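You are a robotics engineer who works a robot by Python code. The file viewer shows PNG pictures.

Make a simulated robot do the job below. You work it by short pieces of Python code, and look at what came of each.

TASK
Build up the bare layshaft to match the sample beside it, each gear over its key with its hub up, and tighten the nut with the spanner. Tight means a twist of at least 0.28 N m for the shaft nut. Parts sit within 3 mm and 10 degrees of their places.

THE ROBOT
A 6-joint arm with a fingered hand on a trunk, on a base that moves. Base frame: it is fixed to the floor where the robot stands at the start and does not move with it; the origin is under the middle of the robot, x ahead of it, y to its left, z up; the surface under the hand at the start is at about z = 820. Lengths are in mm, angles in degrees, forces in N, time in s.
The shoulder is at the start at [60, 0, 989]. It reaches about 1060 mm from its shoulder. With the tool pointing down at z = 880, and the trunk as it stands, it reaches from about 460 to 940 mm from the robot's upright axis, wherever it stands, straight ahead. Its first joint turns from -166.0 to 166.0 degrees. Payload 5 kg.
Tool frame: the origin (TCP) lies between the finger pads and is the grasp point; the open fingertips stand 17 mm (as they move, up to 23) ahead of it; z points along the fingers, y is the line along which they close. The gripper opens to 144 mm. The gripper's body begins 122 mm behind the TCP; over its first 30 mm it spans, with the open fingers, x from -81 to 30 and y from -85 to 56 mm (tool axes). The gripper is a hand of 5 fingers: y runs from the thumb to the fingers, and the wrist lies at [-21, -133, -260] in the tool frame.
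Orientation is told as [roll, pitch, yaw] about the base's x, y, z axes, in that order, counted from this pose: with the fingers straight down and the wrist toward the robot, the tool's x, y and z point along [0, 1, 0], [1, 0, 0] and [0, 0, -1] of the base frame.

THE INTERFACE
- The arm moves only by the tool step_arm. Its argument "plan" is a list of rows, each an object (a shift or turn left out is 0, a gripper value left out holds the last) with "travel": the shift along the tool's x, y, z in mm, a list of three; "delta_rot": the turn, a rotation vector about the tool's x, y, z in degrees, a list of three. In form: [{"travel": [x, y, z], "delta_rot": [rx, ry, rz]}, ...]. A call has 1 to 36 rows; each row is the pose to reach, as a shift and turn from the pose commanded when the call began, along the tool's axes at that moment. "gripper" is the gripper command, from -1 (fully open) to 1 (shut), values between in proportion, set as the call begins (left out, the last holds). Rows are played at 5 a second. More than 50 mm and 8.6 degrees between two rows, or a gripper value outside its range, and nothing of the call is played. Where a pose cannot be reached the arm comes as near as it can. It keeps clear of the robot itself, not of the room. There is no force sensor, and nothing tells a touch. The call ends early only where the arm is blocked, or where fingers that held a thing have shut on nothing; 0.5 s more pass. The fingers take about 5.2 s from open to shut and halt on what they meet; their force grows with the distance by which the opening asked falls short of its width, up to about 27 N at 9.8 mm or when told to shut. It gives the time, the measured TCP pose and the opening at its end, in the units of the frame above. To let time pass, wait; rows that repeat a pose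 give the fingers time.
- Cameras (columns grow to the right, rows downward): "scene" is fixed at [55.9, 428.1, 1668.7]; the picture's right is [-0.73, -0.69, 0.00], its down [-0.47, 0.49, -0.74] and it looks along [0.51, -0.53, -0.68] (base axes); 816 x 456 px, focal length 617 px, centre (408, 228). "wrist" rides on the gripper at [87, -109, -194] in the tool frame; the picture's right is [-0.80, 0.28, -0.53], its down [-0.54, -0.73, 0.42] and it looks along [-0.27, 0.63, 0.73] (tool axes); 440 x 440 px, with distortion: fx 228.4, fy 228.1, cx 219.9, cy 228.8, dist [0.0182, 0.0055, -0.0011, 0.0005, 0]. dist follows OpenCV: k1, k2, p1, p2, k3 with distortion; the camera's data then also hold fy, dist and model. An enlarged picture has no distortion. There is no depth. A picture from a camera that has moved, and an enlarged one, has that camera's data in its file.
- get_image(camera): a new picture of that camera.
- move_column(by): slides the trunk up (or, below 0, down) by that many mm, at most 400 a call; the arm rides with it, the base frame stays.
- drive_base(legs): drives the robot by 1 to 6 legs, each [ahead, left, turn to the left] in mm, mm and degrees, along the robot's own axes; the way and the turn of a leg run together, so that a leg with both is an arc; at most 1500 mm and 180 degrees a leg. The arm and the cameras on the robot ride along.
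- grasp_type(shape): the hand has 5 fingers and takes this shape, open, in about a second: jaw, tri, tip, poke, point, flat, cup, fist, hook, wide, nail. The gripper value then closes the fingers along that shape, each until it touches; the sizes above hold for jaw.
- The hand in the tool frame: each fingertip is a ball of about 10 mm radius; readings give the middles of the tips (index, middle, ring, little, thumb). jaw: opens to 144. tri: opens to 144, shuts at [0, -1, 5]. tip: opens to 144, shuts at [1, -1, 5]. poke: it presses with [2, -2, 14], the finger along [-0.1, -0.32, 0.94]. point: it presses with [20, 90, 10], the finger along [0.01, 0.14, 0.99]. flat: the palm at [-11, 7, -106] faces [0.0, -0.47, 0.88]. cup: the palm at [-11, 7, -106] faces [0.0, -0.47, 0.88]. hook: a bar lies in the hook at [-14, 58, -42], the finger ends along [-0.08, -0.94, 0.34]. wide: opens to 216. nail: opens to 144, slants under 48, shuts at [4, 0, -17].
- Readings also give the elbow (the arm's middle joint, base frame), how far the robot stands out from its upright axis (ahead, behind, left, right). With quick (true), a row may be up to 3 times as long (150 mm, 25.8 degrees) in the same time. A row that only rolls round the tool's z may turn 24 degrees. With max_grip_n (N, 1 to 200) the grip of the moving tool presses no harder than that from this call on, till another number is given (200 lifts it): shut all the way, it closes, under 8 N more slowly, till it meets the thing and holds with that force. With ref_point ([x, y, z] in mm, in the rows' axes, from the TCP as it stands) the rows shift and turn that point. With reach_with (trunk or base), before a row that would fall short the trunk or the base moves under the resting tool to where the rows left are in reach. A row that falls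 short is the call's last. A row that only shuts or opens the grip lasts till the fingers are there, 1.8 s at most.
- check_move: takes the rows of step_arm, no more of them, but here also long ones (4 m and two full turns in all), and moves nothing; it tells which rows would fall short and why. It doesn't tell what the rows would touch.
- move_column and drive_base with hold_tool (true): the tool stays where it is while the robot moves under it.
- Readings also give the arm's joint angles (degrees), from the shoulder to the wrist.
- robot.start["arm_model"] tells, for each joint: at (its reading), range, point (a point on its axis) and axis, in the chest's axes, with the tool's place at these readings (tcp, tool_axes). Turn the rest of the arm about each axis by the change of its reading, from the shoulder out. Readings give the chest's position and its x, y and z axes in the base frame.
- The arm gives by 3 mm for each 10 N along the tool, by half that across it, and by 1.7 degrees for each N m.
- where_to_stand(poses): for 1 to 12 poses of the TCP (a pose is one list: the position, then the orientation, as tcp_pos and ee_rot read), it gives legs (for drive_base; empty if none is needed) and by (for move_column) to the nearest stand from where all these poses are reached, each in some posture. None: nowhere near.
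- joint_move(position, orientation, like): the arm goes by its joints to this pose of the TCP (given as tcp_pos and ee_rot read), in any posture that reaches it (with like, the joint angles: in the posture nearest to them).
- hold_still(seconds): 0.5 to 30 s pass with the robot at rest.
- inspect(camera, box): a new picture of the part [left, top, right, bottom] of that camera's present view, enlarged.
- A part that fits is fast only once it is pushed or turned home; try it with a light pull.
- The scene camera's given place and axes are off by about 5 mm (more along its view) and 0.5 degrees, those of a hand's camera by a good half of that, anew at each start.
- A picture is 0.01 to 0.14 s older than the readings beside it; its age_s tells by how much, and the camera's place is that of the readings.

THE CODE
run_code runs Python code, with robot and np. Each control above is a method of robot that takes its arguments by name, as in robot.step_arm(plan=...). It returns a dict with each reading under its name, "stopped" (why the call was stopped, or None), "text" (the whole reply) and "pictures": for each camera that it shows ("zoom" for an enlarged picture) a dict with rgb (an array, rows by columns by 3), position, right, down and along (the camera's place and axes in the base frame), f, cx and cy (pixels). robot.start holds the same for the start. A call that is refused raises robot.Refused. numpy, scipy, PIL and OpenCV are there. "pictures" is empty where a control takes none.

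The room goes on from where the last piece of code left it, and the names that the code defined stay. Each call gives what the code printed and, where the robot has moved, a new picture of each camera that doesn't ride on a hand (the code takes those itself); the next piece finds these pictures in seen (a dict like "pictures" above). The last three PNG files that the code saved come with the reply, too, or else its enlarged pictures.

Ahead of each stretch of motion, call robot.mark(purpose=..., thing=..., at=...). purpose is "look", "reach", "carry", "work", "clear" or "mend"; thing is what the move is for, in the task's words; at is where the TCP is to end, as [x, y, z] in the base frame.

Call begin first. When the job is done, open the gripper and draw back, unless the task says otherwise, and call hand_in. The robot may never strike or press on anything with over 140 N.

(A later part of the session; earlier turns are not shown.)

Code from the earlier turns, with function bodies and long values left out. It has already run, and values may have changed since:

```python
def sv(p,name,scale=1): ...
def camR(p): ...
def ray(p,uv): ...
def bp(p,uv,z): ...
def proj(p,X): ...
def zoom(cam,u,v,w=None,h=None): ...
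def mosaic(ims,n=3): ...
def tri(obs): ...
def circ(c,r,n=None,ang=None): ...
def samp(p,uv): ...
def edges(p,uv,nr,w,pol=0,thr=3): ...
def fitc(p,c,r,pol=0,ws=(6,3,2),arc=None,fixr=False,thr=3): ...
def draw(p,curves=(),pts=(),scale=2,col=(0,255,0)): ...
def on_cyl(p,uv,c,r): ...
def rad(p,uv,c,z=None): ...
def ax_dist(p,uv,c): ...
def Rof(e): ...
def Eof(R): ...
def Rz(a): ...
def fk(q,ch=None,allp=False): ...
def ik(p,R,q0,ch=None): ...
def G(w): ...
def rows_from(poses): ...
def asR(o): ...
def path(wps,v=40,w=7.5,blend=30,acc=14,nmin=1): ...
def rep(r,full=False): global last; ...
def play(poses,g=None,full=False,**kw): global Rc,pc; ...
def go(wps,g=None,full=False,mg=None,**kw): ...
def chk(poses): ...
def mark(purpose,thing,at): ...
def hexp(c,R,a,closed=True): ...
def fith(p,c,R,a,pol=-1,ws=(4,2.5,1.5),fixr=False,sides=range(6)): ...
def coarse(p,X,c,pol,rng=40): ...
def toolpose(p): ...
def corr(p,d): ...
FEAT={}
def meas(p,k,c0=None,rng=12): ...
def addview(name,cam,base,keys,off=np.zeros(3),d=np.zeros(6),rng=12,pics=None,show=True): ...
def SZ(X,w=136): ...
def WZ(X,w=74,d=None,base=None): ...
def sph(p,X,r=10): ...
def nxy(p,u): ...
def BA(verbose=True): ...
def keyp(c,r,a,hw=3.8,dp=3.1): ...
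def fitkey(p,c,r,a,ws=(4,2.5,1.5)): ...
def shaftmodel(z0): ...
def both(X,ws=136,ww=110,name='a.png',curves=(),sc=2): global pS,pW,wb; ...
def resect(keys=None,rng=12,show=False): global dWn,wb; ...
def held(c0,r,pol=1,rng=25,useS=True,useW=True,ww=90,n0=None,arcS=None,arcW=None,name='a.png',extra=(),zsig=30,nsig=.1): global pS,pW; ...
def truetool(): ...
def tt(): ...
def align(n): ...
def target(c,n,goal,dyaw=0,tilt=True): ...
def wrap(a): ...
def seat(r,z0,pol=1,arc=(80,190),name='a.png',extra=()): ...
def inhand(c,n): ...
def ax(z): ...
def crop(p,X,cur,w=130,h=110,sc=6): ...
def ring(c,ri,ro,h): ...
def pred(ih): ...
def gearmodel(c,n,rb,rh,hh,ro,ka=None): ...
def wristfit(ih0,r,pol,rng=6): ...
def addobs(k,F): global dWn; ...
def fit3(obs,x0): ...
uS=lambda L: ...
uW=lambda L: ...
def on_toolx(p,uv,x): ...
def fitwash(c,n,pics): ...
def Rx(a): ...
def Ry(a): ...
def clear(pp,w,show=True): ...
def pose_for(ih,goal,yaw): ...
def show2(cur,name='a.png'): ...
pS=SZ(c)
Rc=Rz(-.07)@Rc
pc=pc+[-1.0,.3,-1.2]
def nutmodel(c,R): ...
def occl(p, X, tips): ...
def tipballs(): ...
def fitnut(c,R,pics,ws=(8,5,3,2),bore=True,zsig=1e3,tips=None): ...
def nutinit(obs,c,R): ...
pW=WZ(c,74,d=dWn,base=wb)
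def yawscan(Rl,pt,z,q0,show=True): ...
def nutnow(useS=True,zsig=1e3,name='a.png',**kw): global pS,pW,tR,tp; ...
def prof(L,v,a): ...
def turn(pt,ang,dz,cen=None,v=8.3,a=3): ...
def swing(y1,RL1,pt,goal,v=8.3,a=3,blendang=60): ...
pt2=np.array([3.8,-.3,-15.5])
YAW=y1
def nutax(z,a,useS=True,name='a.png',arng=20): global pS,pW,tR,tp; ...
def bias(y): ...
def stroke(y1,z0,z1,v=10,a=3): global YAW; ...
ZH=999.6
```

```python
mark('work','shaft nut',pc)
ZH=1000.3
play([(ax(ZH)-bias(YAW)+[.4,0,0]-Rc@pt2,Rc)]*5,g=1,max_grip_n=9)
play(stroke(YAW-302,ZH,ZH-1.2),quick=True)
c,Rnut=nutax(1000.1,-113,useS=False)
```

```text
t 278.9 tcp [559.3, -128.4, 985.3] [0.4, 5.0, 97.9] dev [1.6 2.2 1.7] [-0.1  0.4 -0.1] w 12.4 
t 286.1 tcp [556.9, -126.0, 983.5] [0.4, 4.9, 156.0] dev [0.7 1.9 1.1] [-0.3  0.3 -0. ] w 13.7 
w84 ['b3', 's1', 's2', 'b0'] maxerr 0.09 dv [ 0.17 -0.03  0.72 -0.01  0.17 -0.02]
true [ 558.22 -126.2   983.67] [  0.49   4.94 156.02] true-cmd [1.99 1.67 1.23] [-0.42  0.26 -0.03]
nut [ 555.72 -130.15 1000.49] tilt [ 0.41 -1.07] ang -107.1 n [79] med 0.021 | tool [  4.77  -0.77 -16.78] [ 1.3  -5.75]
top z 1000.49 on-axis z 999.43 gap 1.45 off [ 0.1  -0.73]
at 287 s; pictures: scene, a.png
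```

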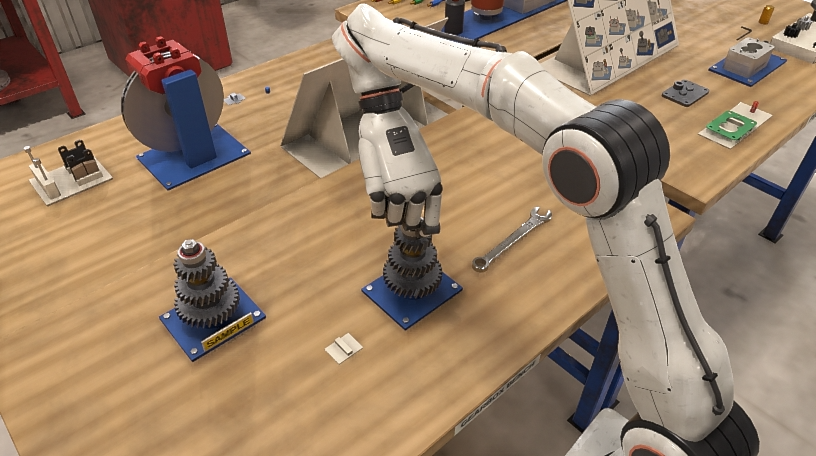

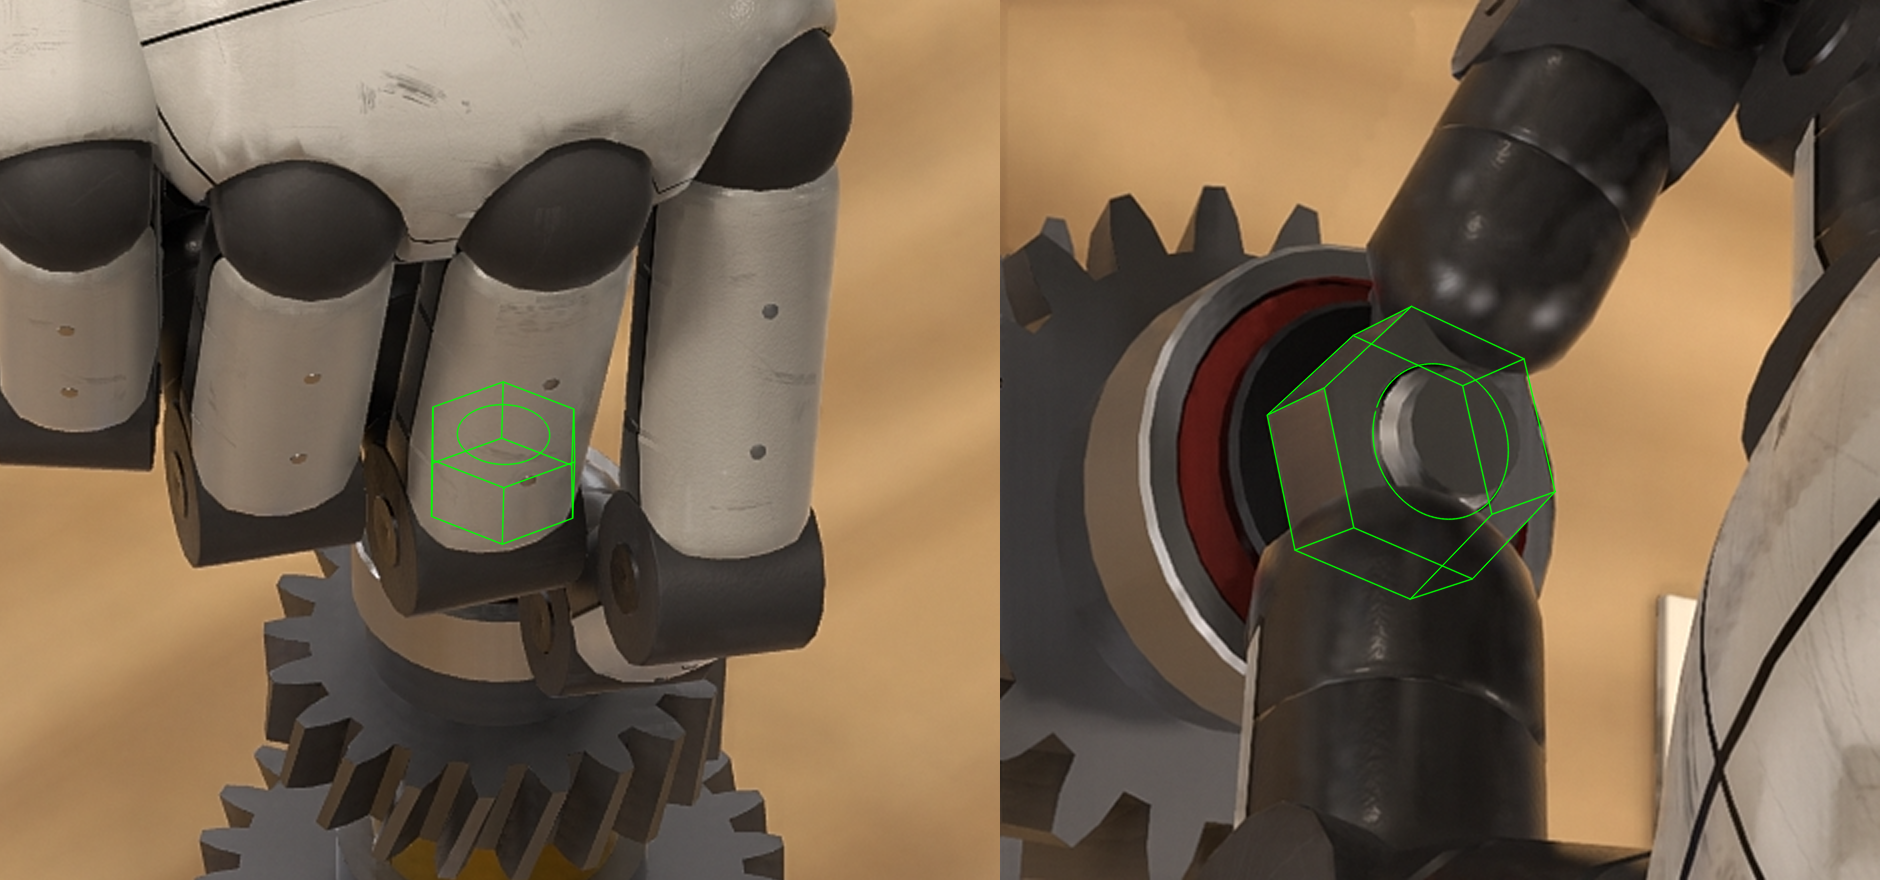

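```python
mark('work','shaft nut',pc)
play([(pc,Rc)]*4,g=G(34),max_grip_n=200)
ZH=999.6
play(stroke(102,999.1,ZH),quick=True)
c,Rnut=nutax(1000.1,-108,useS=True)
```

```text
t 288.5 tcp [557.2, -126.5, 983.0] [0.1, 5.0, 156.1] dev [1.  1.4 0.6] [-0.1  0.   0.1] w 35.1 
t 295.9 tcp [560.1, -130.8, 984.3] [0.3, 5.1, 102.1] dev [ 2.8 -0.4  1.5] [-0.2  0.3  0.1] w 34.8 
w85 ['b2', 'b3', 'b0'] maxerr 0.04 dv [ 0.37 -0.84  0.42  0.12  0.29  0.14]
true [ 560.36 -130.19  983.13] [  0.41   4.87 101.87] true-cmd [3.06 0.18 0.3 ] [ 0.05  0.42 -0.16]
nut [ 555.98 -129.62  999.83] tilt [-0.16  0.04] ang -106.3 n [156, 128] med 0.094 | tool [  4.3    0.03 -16.73] [ 0.55 -4.8 ]
top z 999.83 on-axis z 999.84 gap 0.79 off [ 0.35 -0.2 ]
at 296 s; pictures: scene, a.png
```

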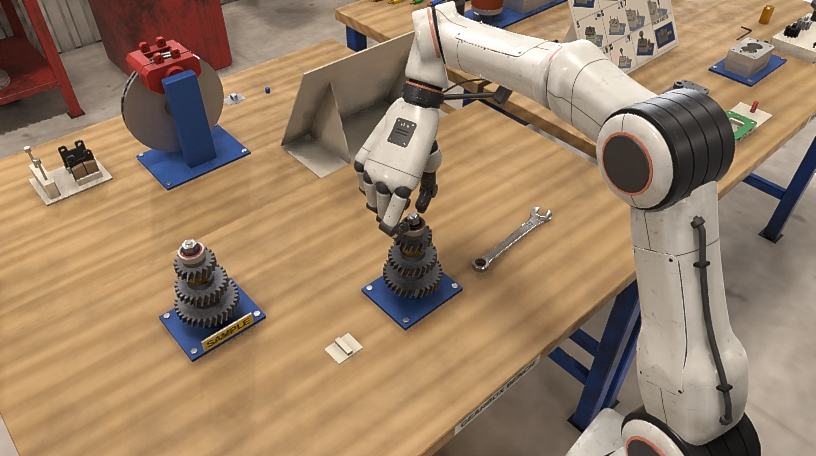

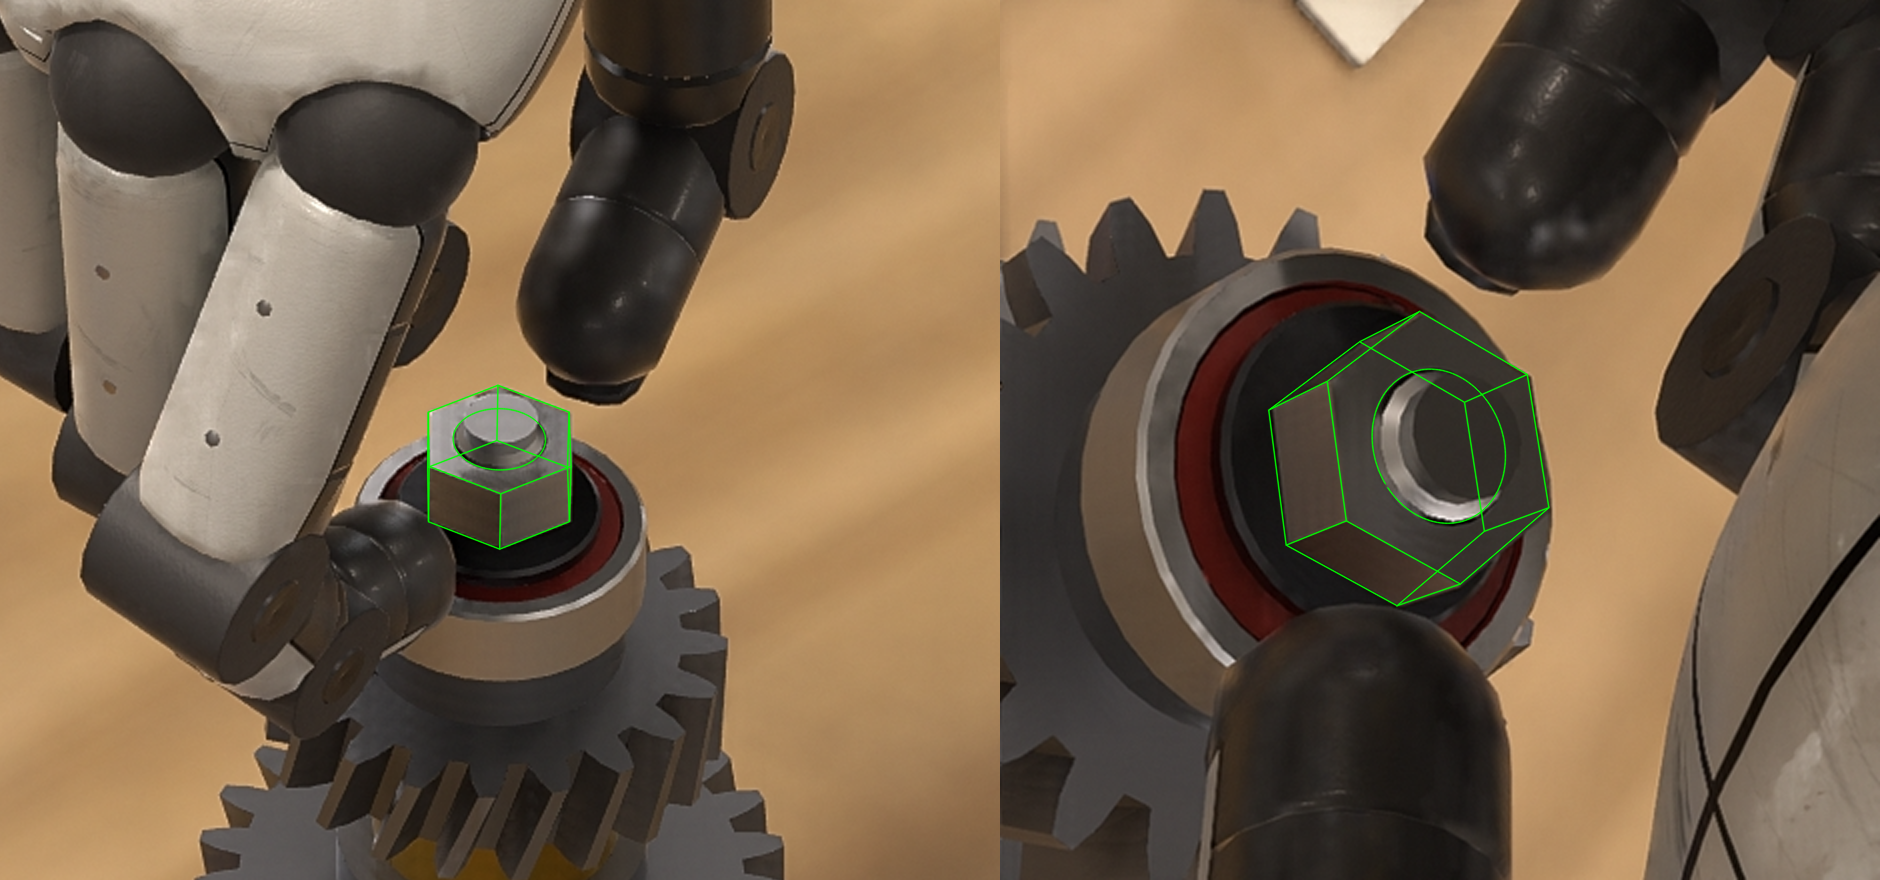

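```python
mark('work','shaft nut',pc)
ZH=999.9
play([(ax(ZH)-bias(YAW)+[-.4,0,0]-Rc@pt2,Rc)]*5,g=1,max_grip_n=9)
play(stroke(YAW-215,ZH,ZH-.8),quick=True)
print(YAW,'expected',-106.3-215+4)
c,Rnut=nutax(999.1,-106.3-215+14,useS=False,arng=26)
```

```text
t 298.5 tcp [558.2, -128.1, 984.1] [0.4, 5.1, 102.0] dev [1.3 2.3 1. ] [-0.2  0.4 -0. ] w 15.3 
t 303.8 tcp [551.8, -127.3, 985.4] [0.2, 4.8, -113.0] dev [0.7 0.2 2.7] [-0.3 -0.1 -0. ] w 13.6 
-113 expected -317.3
w86 ['b1', 'b2', 'b0'] maxerr 0.04 dv [-0.07 -0.01  0.77  0.06 -0.03 -0.84]
true [ 552.02 -127.81  985.17] [  -0.02    5.13 -112.36] true-cmd [ 0.97 -0.32  2.48] [ 0.12 -0.03  0.64]
nut [ 555.32 -130.39  999.56] tilt [ 0.16 -0.08] ang 43.6 n [95] med 0.034 | tool [  4.02  -0.16 -14.43] [ 0.15 -5.12]
top z 999.56 on-axis z 1000.59 gap 0.51 off [-0.3  -0.96]
at 304 s; pictures: scene, a.png
```

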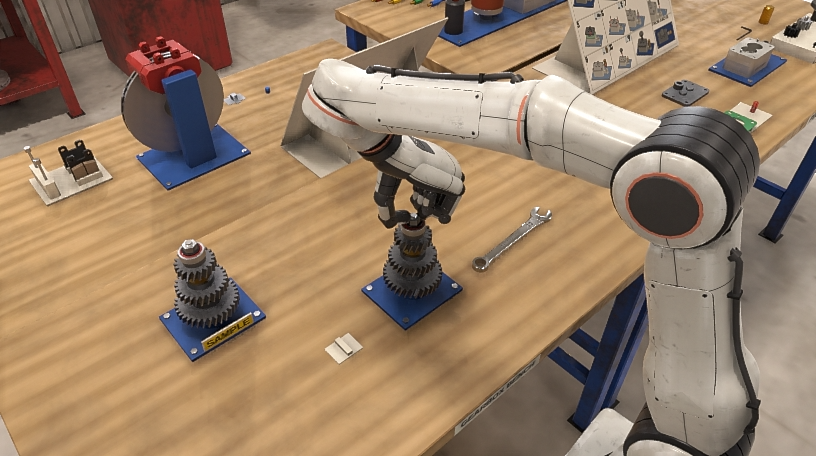

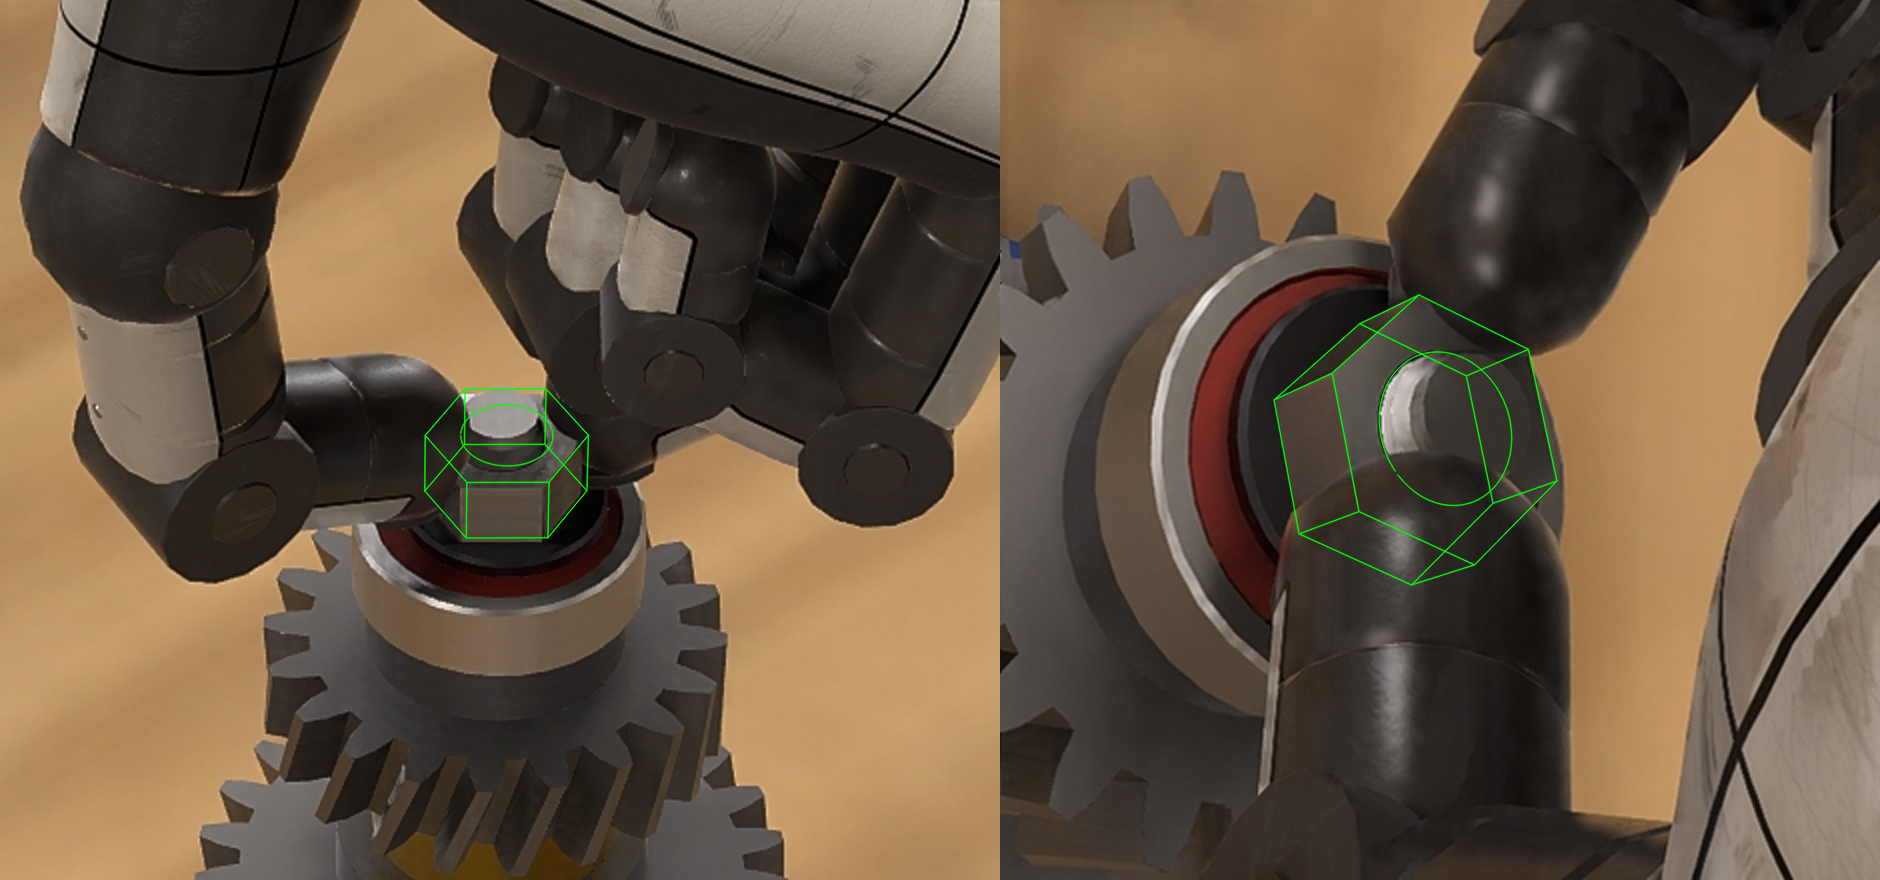

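```python
c,Rnut=fitnut(ax(999.1),Rz(43.6),[pS,pW],ws=(4,3,2,2))
mark('work','shaft nut',pc)
play(stroke(YAW-40,999.1,999.8,v=6,a=2))
print(YAW,'expected',43.6-40)
c,Rnut=nutax(999.0,43.6-40+16,useS=False,arng=28)
```

```text
nut [ 555.8  -129.84  998.81] tilt [-0.68  0.83] ang 42.9 n [124, 51] med 0.051 | tool [  4.26  -0.78 -13.63] [-0.97 -5.63]
t 305.9 tcp [554.0, -126.6, 985.0] [0.2, 4.8, -152.6] dev [ 0.8 -0.1  1.7] [-0.3  0.1  0.4] w 13.6 
-153 expected 3.6000000000000014
w87 ['b1', 'b3', 'b0'] maxerr 0.03 dv [ 0.42 -0.13  0.27  0.07  0.03 -0.22]
true [ 554.67 -125.64  985.15] [   0.12    4.99 -152.41] true-cmd [1.5  0.87 1.87] [-0.12 -0.04  0.58]
nut [ 557.57 -130.3  1002.46] tilt [ 2.82 -2.16] ang 10.4 n [65] med 0.085 | tool [  5.51  -1.91 -17.19] [ 3.35 -6.48]
top z 1002.46 on-axis z 999.25 gap 3.41 off [ 1.95 -0.88]
at 306 s; pictures: scene, a.png
```

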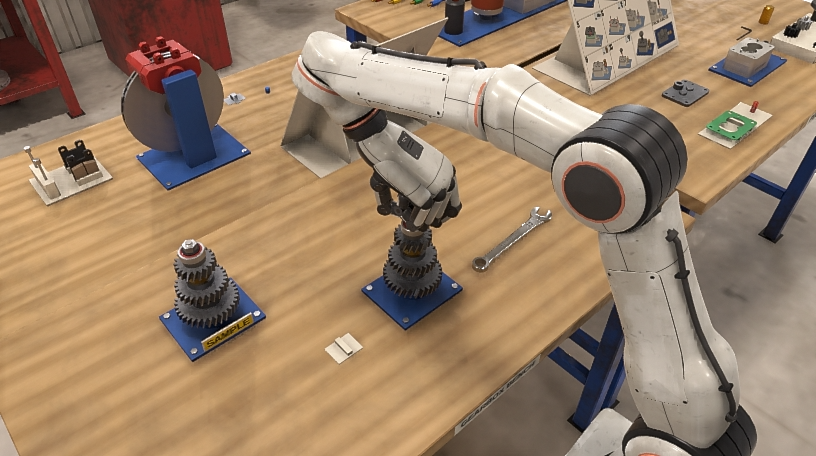

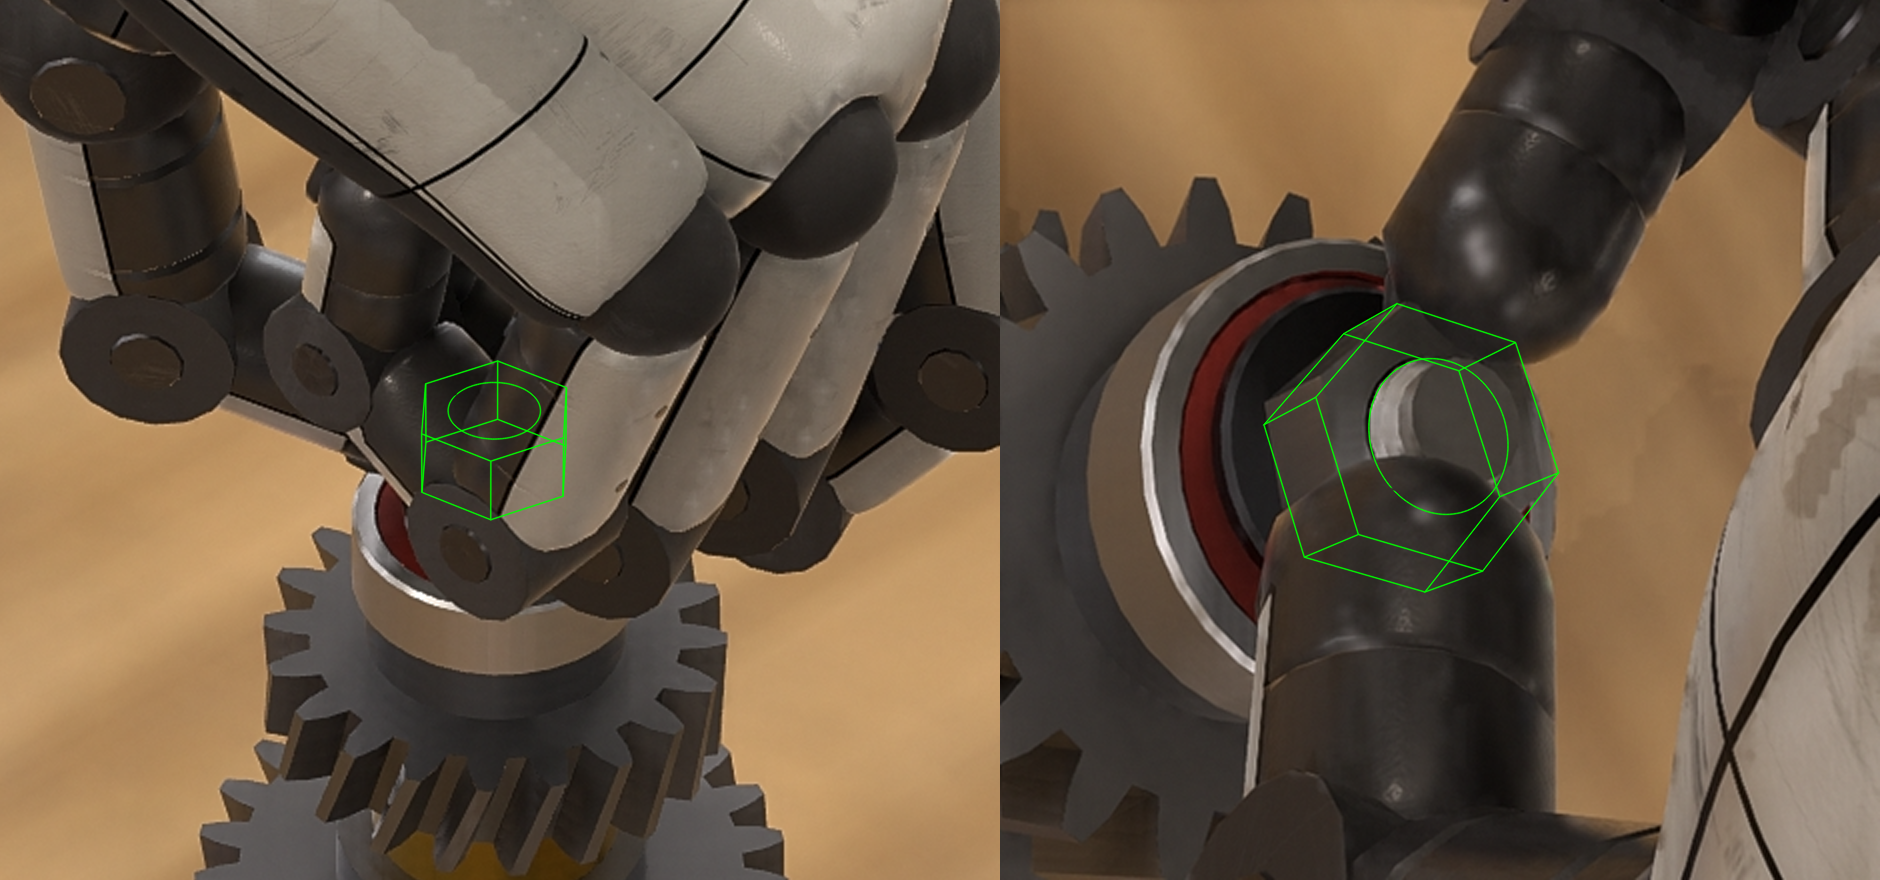

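```python
def gam(p,g=.55):
    q=dict(p); q['rgb']=(255*(np.asarray(p['rgb'],float)/255)**g).astype(np.uint8)
    for k in list(q):
        if k not in ('rgb','position','right','down','along','f','fy','cx','cy','cam','raw'): q.pop(k)
    return q
c,Rnut=fitnut(ax(999.0),Rz(3.6),[gam(pW)],ws=(4,3,2,2),zsig=.02)
A=draw(gam(pW),nutmodel(c,Rnut))
ps=SZ(np.array([762,154,999.]),68)
best=None
V=hexp([0,0,0],10.97,0); t=np.linspace(.1,.9,10)[:,None]
X0=np.vstack([V[i]*(1-t)+V[i+1]*t for i in range(6)]); N0=np.repeat((V[:6]+V[1:])/19,10,0)
print({k:v['c'].round(2) for k,v in FEAT.items()})
B=draw(ps,[])
sv(np.hstack([B[16:896,316:1316],A]),'a.png')
```

```text
nut [ 555.53 -130.08  999.  ] tilt [-0.57 -0.03] ang 1.7 n [56] med 0.041 | tool [  4.37   0.09 -13.9 ] [-0.12 -4.46]
{'big': array([ 699.5 , -315.38,  848.17]), 'mid': array([730.21, -42.47, 846.03]), 'small': array([425.3 , -77.07, 846.08]), 'sp1': array([ 844.16, -105.45,  834.06]), 'sp2': array([ 711.87, -150.13,  840.05]), 'bear': array([584.65, 206.95, 832.06]), 'nut': array([ 708.06, -621.03,  829.98]), 'tip': array([ 555.62, -129.43, 1003.94]), 'b1': array([609.72, -75.01, 831.83]), 'b2': array([511.98, -66.23, 831.85]), 'b3': array([ 501.45, -183.94,  831.85]), 's0': array([815.93, 208.1 , 831.85]), 's1': array([718.18, 216.94, 831.85]), 's2': array([707.68,  99.12, 831.85]), 'b0': array([ 599.22, -192.7 ,  831.86]), 's3': array([805.44,  90.4 , 831.84]), 'wash': array([550.78,  41.92, 833.99])}
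at 306 s; pictures: a.png
```

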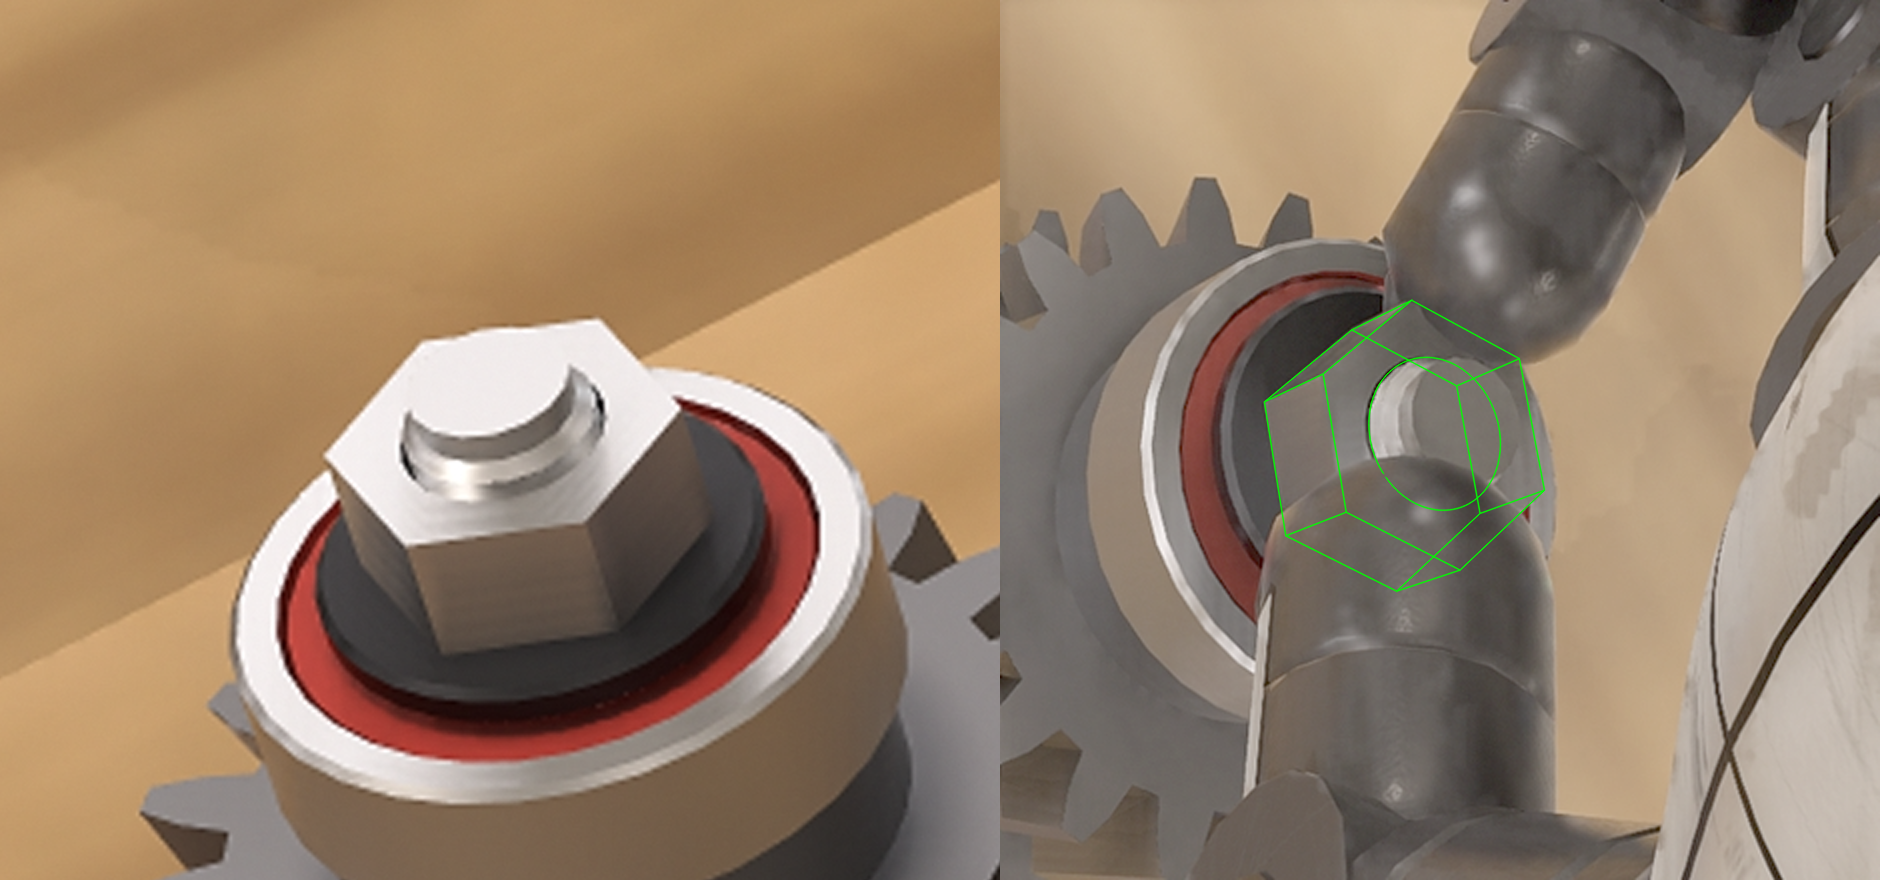

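```python
SS=np.mean([FEAT[k]['c'] for k in ('s0','s1','s2','s3')],0); print(SS)
def nutang(pics,cen,a0=0,rng=30,tips=None,zs=(0,)):
    tips=tipballs() if tips is None else tips; out=[]
    for dz in zs:
      for aa in np.arange(a0-rng,a0+rng+.1,1):
        R=Rz(aa); sc=[]
        for p in pics:
            v=R.T@(p['position']-cen); vis=[(V[i]+V[i+1])@(v-V[i])>0.12*19*np.linalg.norm(v) for i in range(6)]
            segs=[(V[i],V[i+1]) for i in range(6)]+[(V[i]-[0,0,10],V[i+1]-[0,0,10]) for i in range(6) if vis[i]]+[(V[i],V[i]-[0,0,10]) for i in range(6) if vis[i] or vis[i-1]]
            tq=np.linspace(.1,.9,10)[:,None]
            X=np.vstack([a*(1-tq)+b*tq for a,b in segs])@R.T+cen+[0,0,dz]; T=np.vstack([np.tile(b-a,(10,1)) for a,b in segs])@R.T
            k=~occl(p,X,tips); X,T=X[k],T[k]
            uv=proj(p,X); d=proj(p,X+T*1e-3)-uv; d/=np.linalg.norm(d,axis=1)[:,None]; nr=np.c_[d[:,1],-d[:,0]]*.45*p['f']/np.linalg.norm(v)
            sc.append(np.clip(np.linalg.norm(samp(p,uv+nr)-samp(p,uv-nr),axis=1),0,30))
        out.append((np.concatenate(sc).mean(),aa,dz))
    return max(out)
b=nutang([ps],np.r_[SS[:2],999.]); print(b)
cs_,Rs_=fitnut(np.r_[SS[:2],999.],Rz(b[1]),[ps],ws=(4,3,2,2),zsig=.02)
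o=ps['position']; d=cs_-o; s=((SS-o)[:2]@d[:2])/(d[:2]@d[:2]); print('sample nut on-axis z',(o+s*d))
mark('work','shaft nut',pc)
play(stroke(YAW-50,999.8,999.9,v=6,a=2))
print(YAW,'expected',1.7-50)
resect(); tp,tR=tt(); pS=SZ(ax(999)); pW=gam(WZ(ax(999),74,d=dWn,base=wb))
b=nutang([pW],ax(998.8)+[0,-.4,0],-30,30,zs=(-.5,0,.5)); print(b)
c,Rnut=fitnut(ax(998.8+b[2])+[0,-.4,0],Rz(b[1]),[pW],ws=(4,3,2,2),zsig=.02); show2(nutmodel(c,Rnut))
```

```text
[761.81 153.64 831.85]
(np.float64(22.895394058999845), np.float64(-6.0), 0)
nut [762.49 153.49 999.  ] tilt [-0.96  0.18] ang -5.0 n [178] med 0.06 | tool [-151.17 -313.48   13.12] [-0.48 -4.22]
sample nut on-axis z [761.85 153.74 999.6 ]
t 308.6 tcp [557.2, -125.9, 986.1] [0.3, 4.9, 157.0] dev [1.  1.9 2.9] [-0.2  0.2 -0. ] w 13.6 
-203 expected -48.3
w88 ['b1', 'b3', 's2', 'b0'] maxerr 0.11 dv [ 2.    1.19  0.12  0.4  -0.23 -0.31]
true [ 557.46 -125.53  985.07] [  0.47   4.87 157.44] true-cmd [1.28 2.29 1.83] [-0.38  0.3   0.4 ]
(np.float64(21.43469356294269), np.float64(-45.0), 0.5)
nut [ 555.25 -129.62  999.3 ] tilt [-0.35  0.84] ang -42.9 n [70] med 0.039 | tool [  4.74  -0.73 -14.18] [-0.18 -4.23]
at 309 s; pictures: scene, a.png
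```

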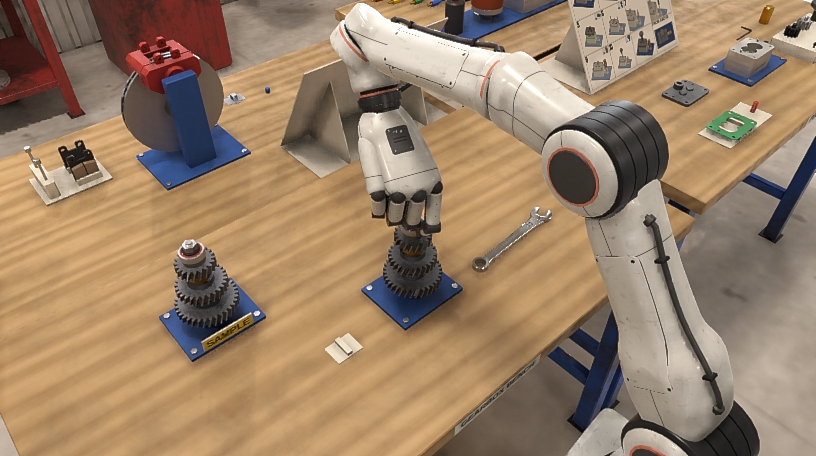

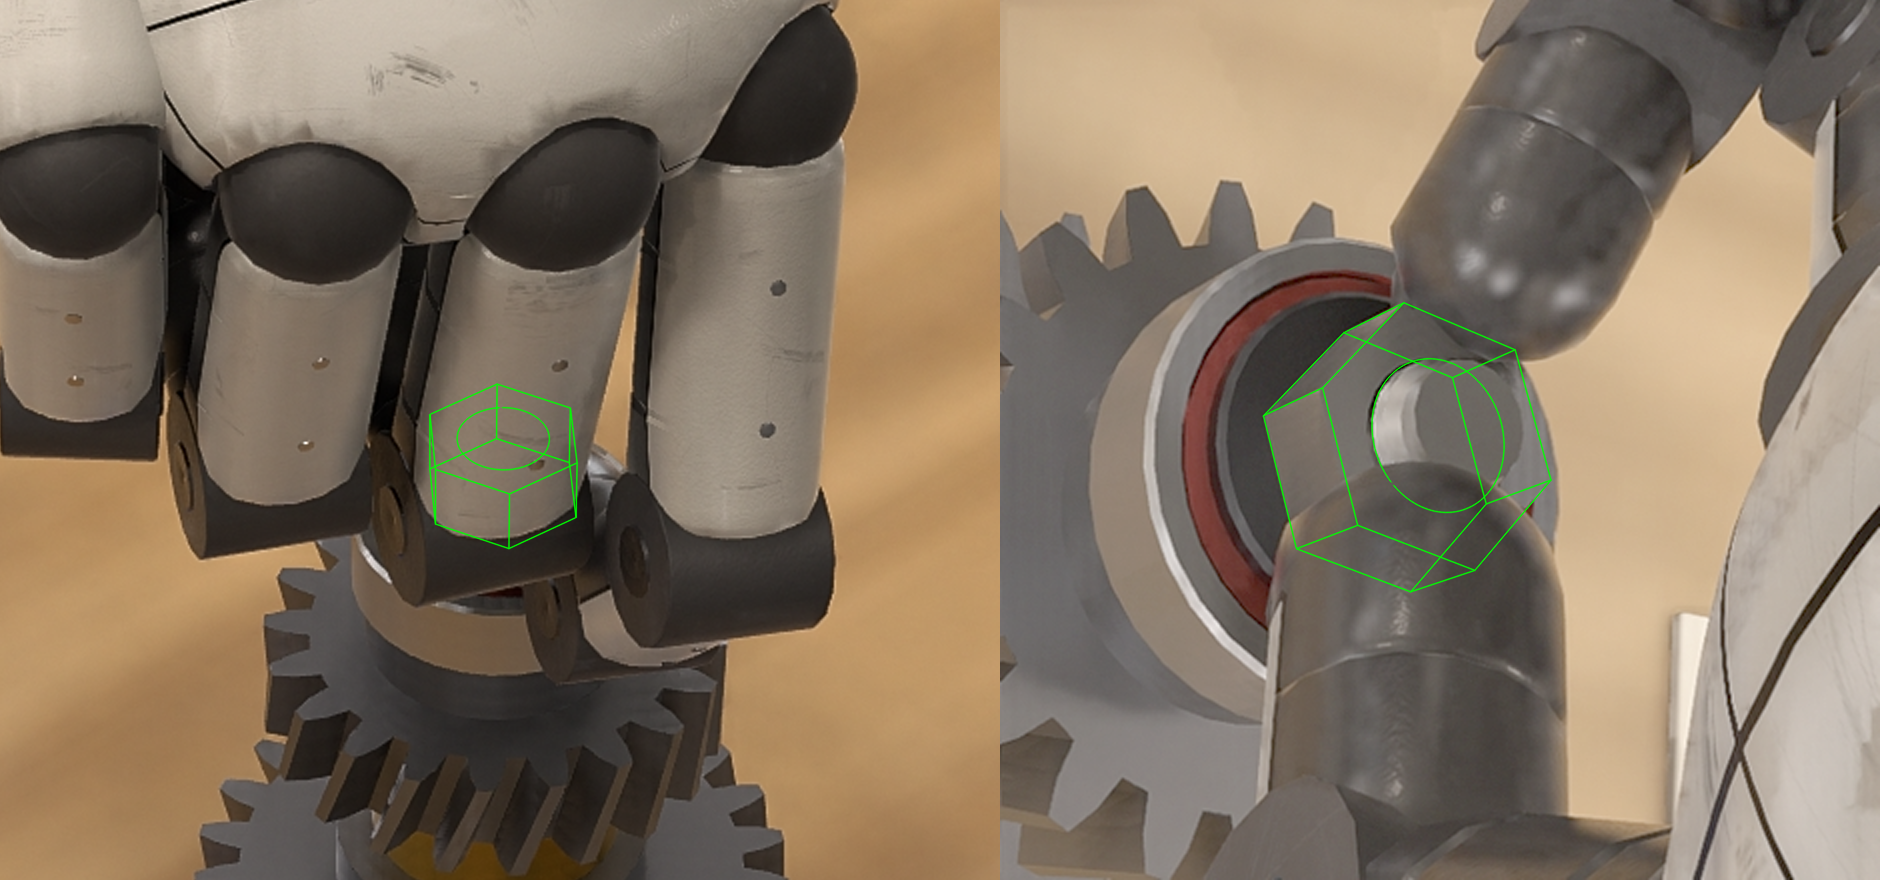

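```python
y0=YAW; pp=stroke(YAW-15,999.9,1000.0,v=4,a=2); chk(pp)
r=robot.check_move(plan=rows_from(pp)); print(r['text'][:300])
mark('work','shaft nut',pc)
play(pp)
print(YAW,'expected',-42.9-15)
resect(); tp,tR=tt(); pS=SZ(ax(999)); pW=gam(WZ(ax(999),74,d=dWn,base=wb))
b=nutang([pW],ax(998.8)+[0,-.4,0],-45,30,zs=(-.5,0,.5)); print(b)
c,Rnut=fitnut(ax(998.8+b[2])+[0,-.4,0],Rz(b[1]),[pW],ws=(4,3,2,2),zsig=.02); show2(nutmodel(c,Rnut))
```

```text
rows 6 ik err 0.0 max dq 4.4 end [ 11.  27.   0.  73. -39. 139. 155.]
every row is in reach
fingertips at the last pose, as now bent (base frame): [[541.0, -121.0, 998.0], [563.0, -116.0, 1067.0], [579.0, -98.0, 1077.0], [590.0, -86.0, 1084.0], [569.0, -141.0, 1003.0]]
t 310.0 tcp [557.1, -126.6, 985.5] [0.4, 5.0, 142.1] dev [0.2 2.  2.2] [-0.3  0.2  0.1] w 14.1 
-218 expected -57.9
w89 ['b3', 's1', 's2', 'b0', 's3'] maxerr 0.07 dv [ 1.22  2.01  2.02  0.2  -0.09 -0.3 ]
true [ 558.47 -126.15  985.17] [  0.56   4.97 142.48] true-cmd [1.58 2.43 1.84] [-0.42  0.37  0.43]
(np.float64(21.85792797486693), np.float64(-48.0), 0.5)
nut [ 555.61 -129.82  999.3 ] tilt [-0.34  1.01] ang -48.9 n [75] med 0.05 | tool [  4.8   -1.19 -14.03] [-0.03 -4.08]
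at 310 s; pictures: scene, a.png
```

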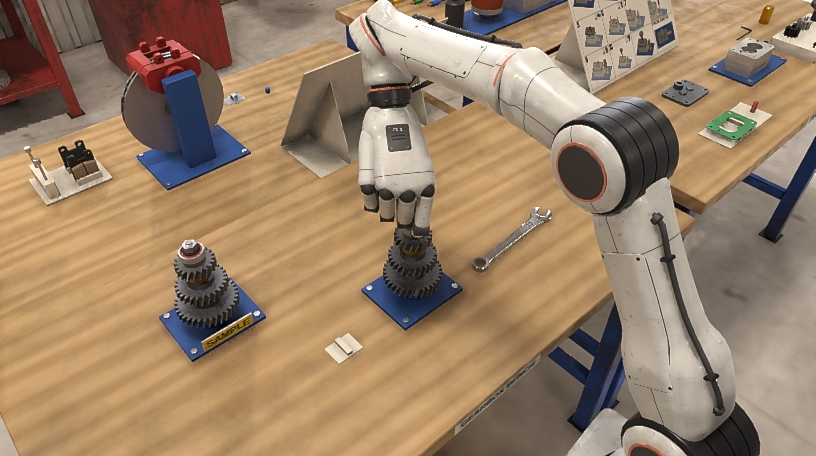

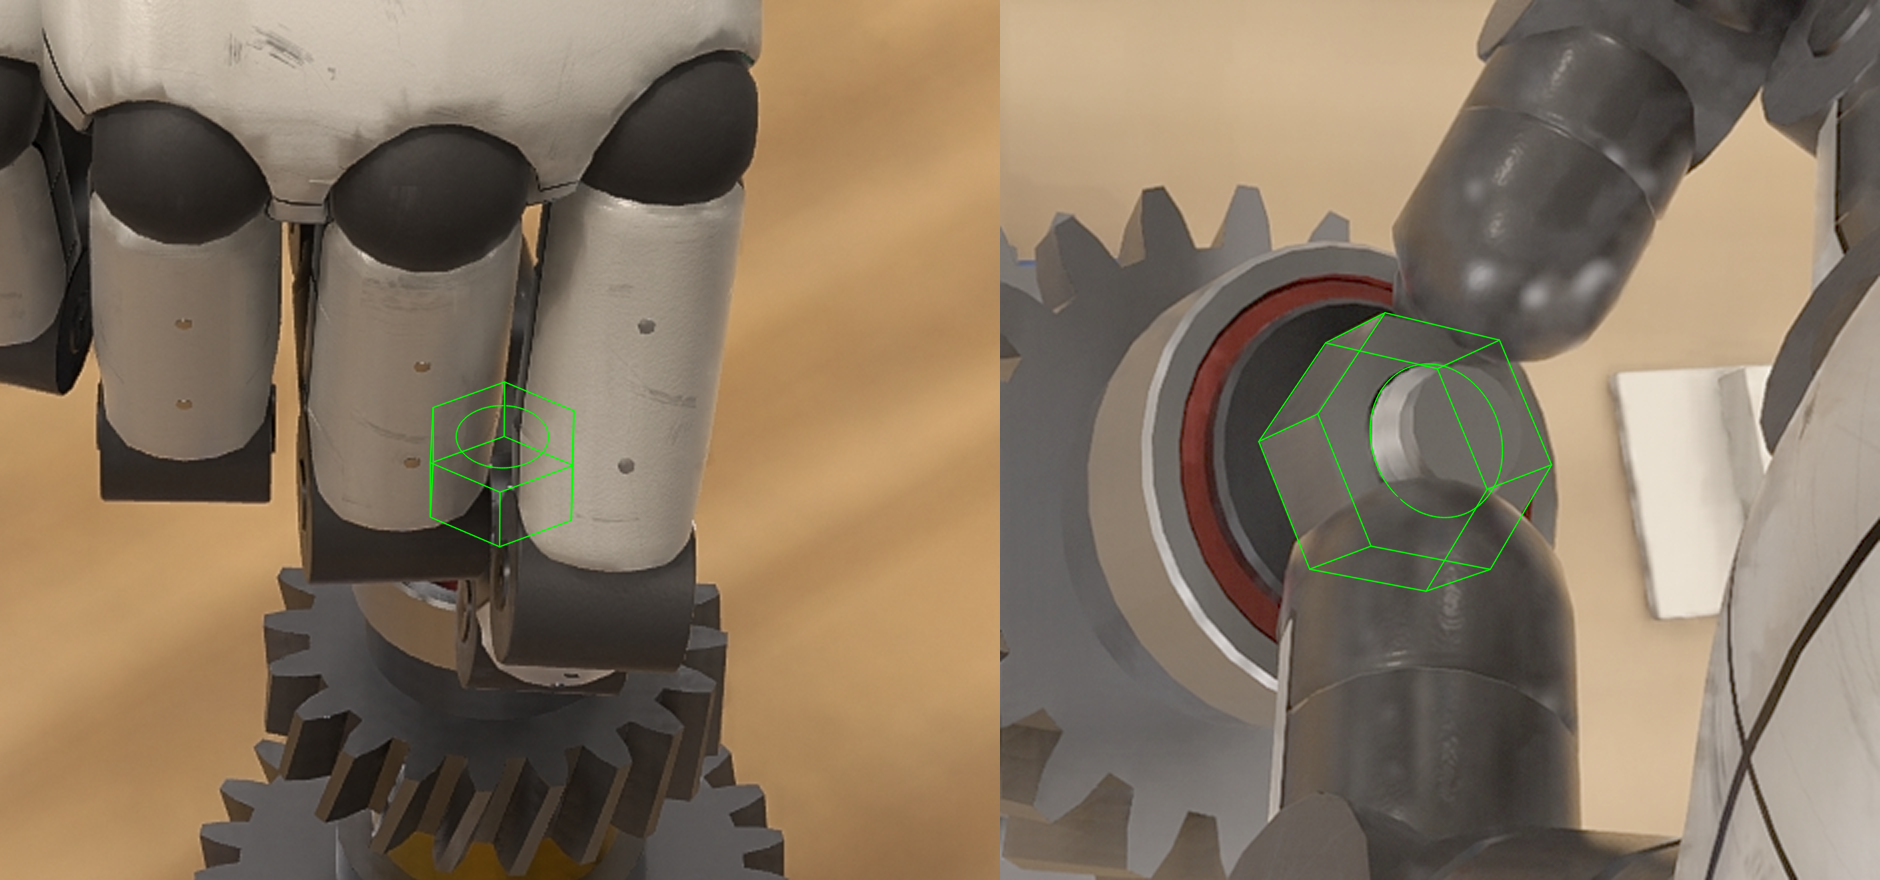

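```python
pA=SZ(np.array([503,-361,824.]),136); pB=SZ(np.array([505,-275,824.]),60); pC=SZ(np.array([501,-450,824.]),60)
sv(draw(pA,[],scale=2),'a.png'); sv(np.vstack([draw(pB,[],scale=1.5),draw(pC,[],scale=1.5)]),'b.png')
```

```text
at 310 s; pictures: a.png, b.png
```

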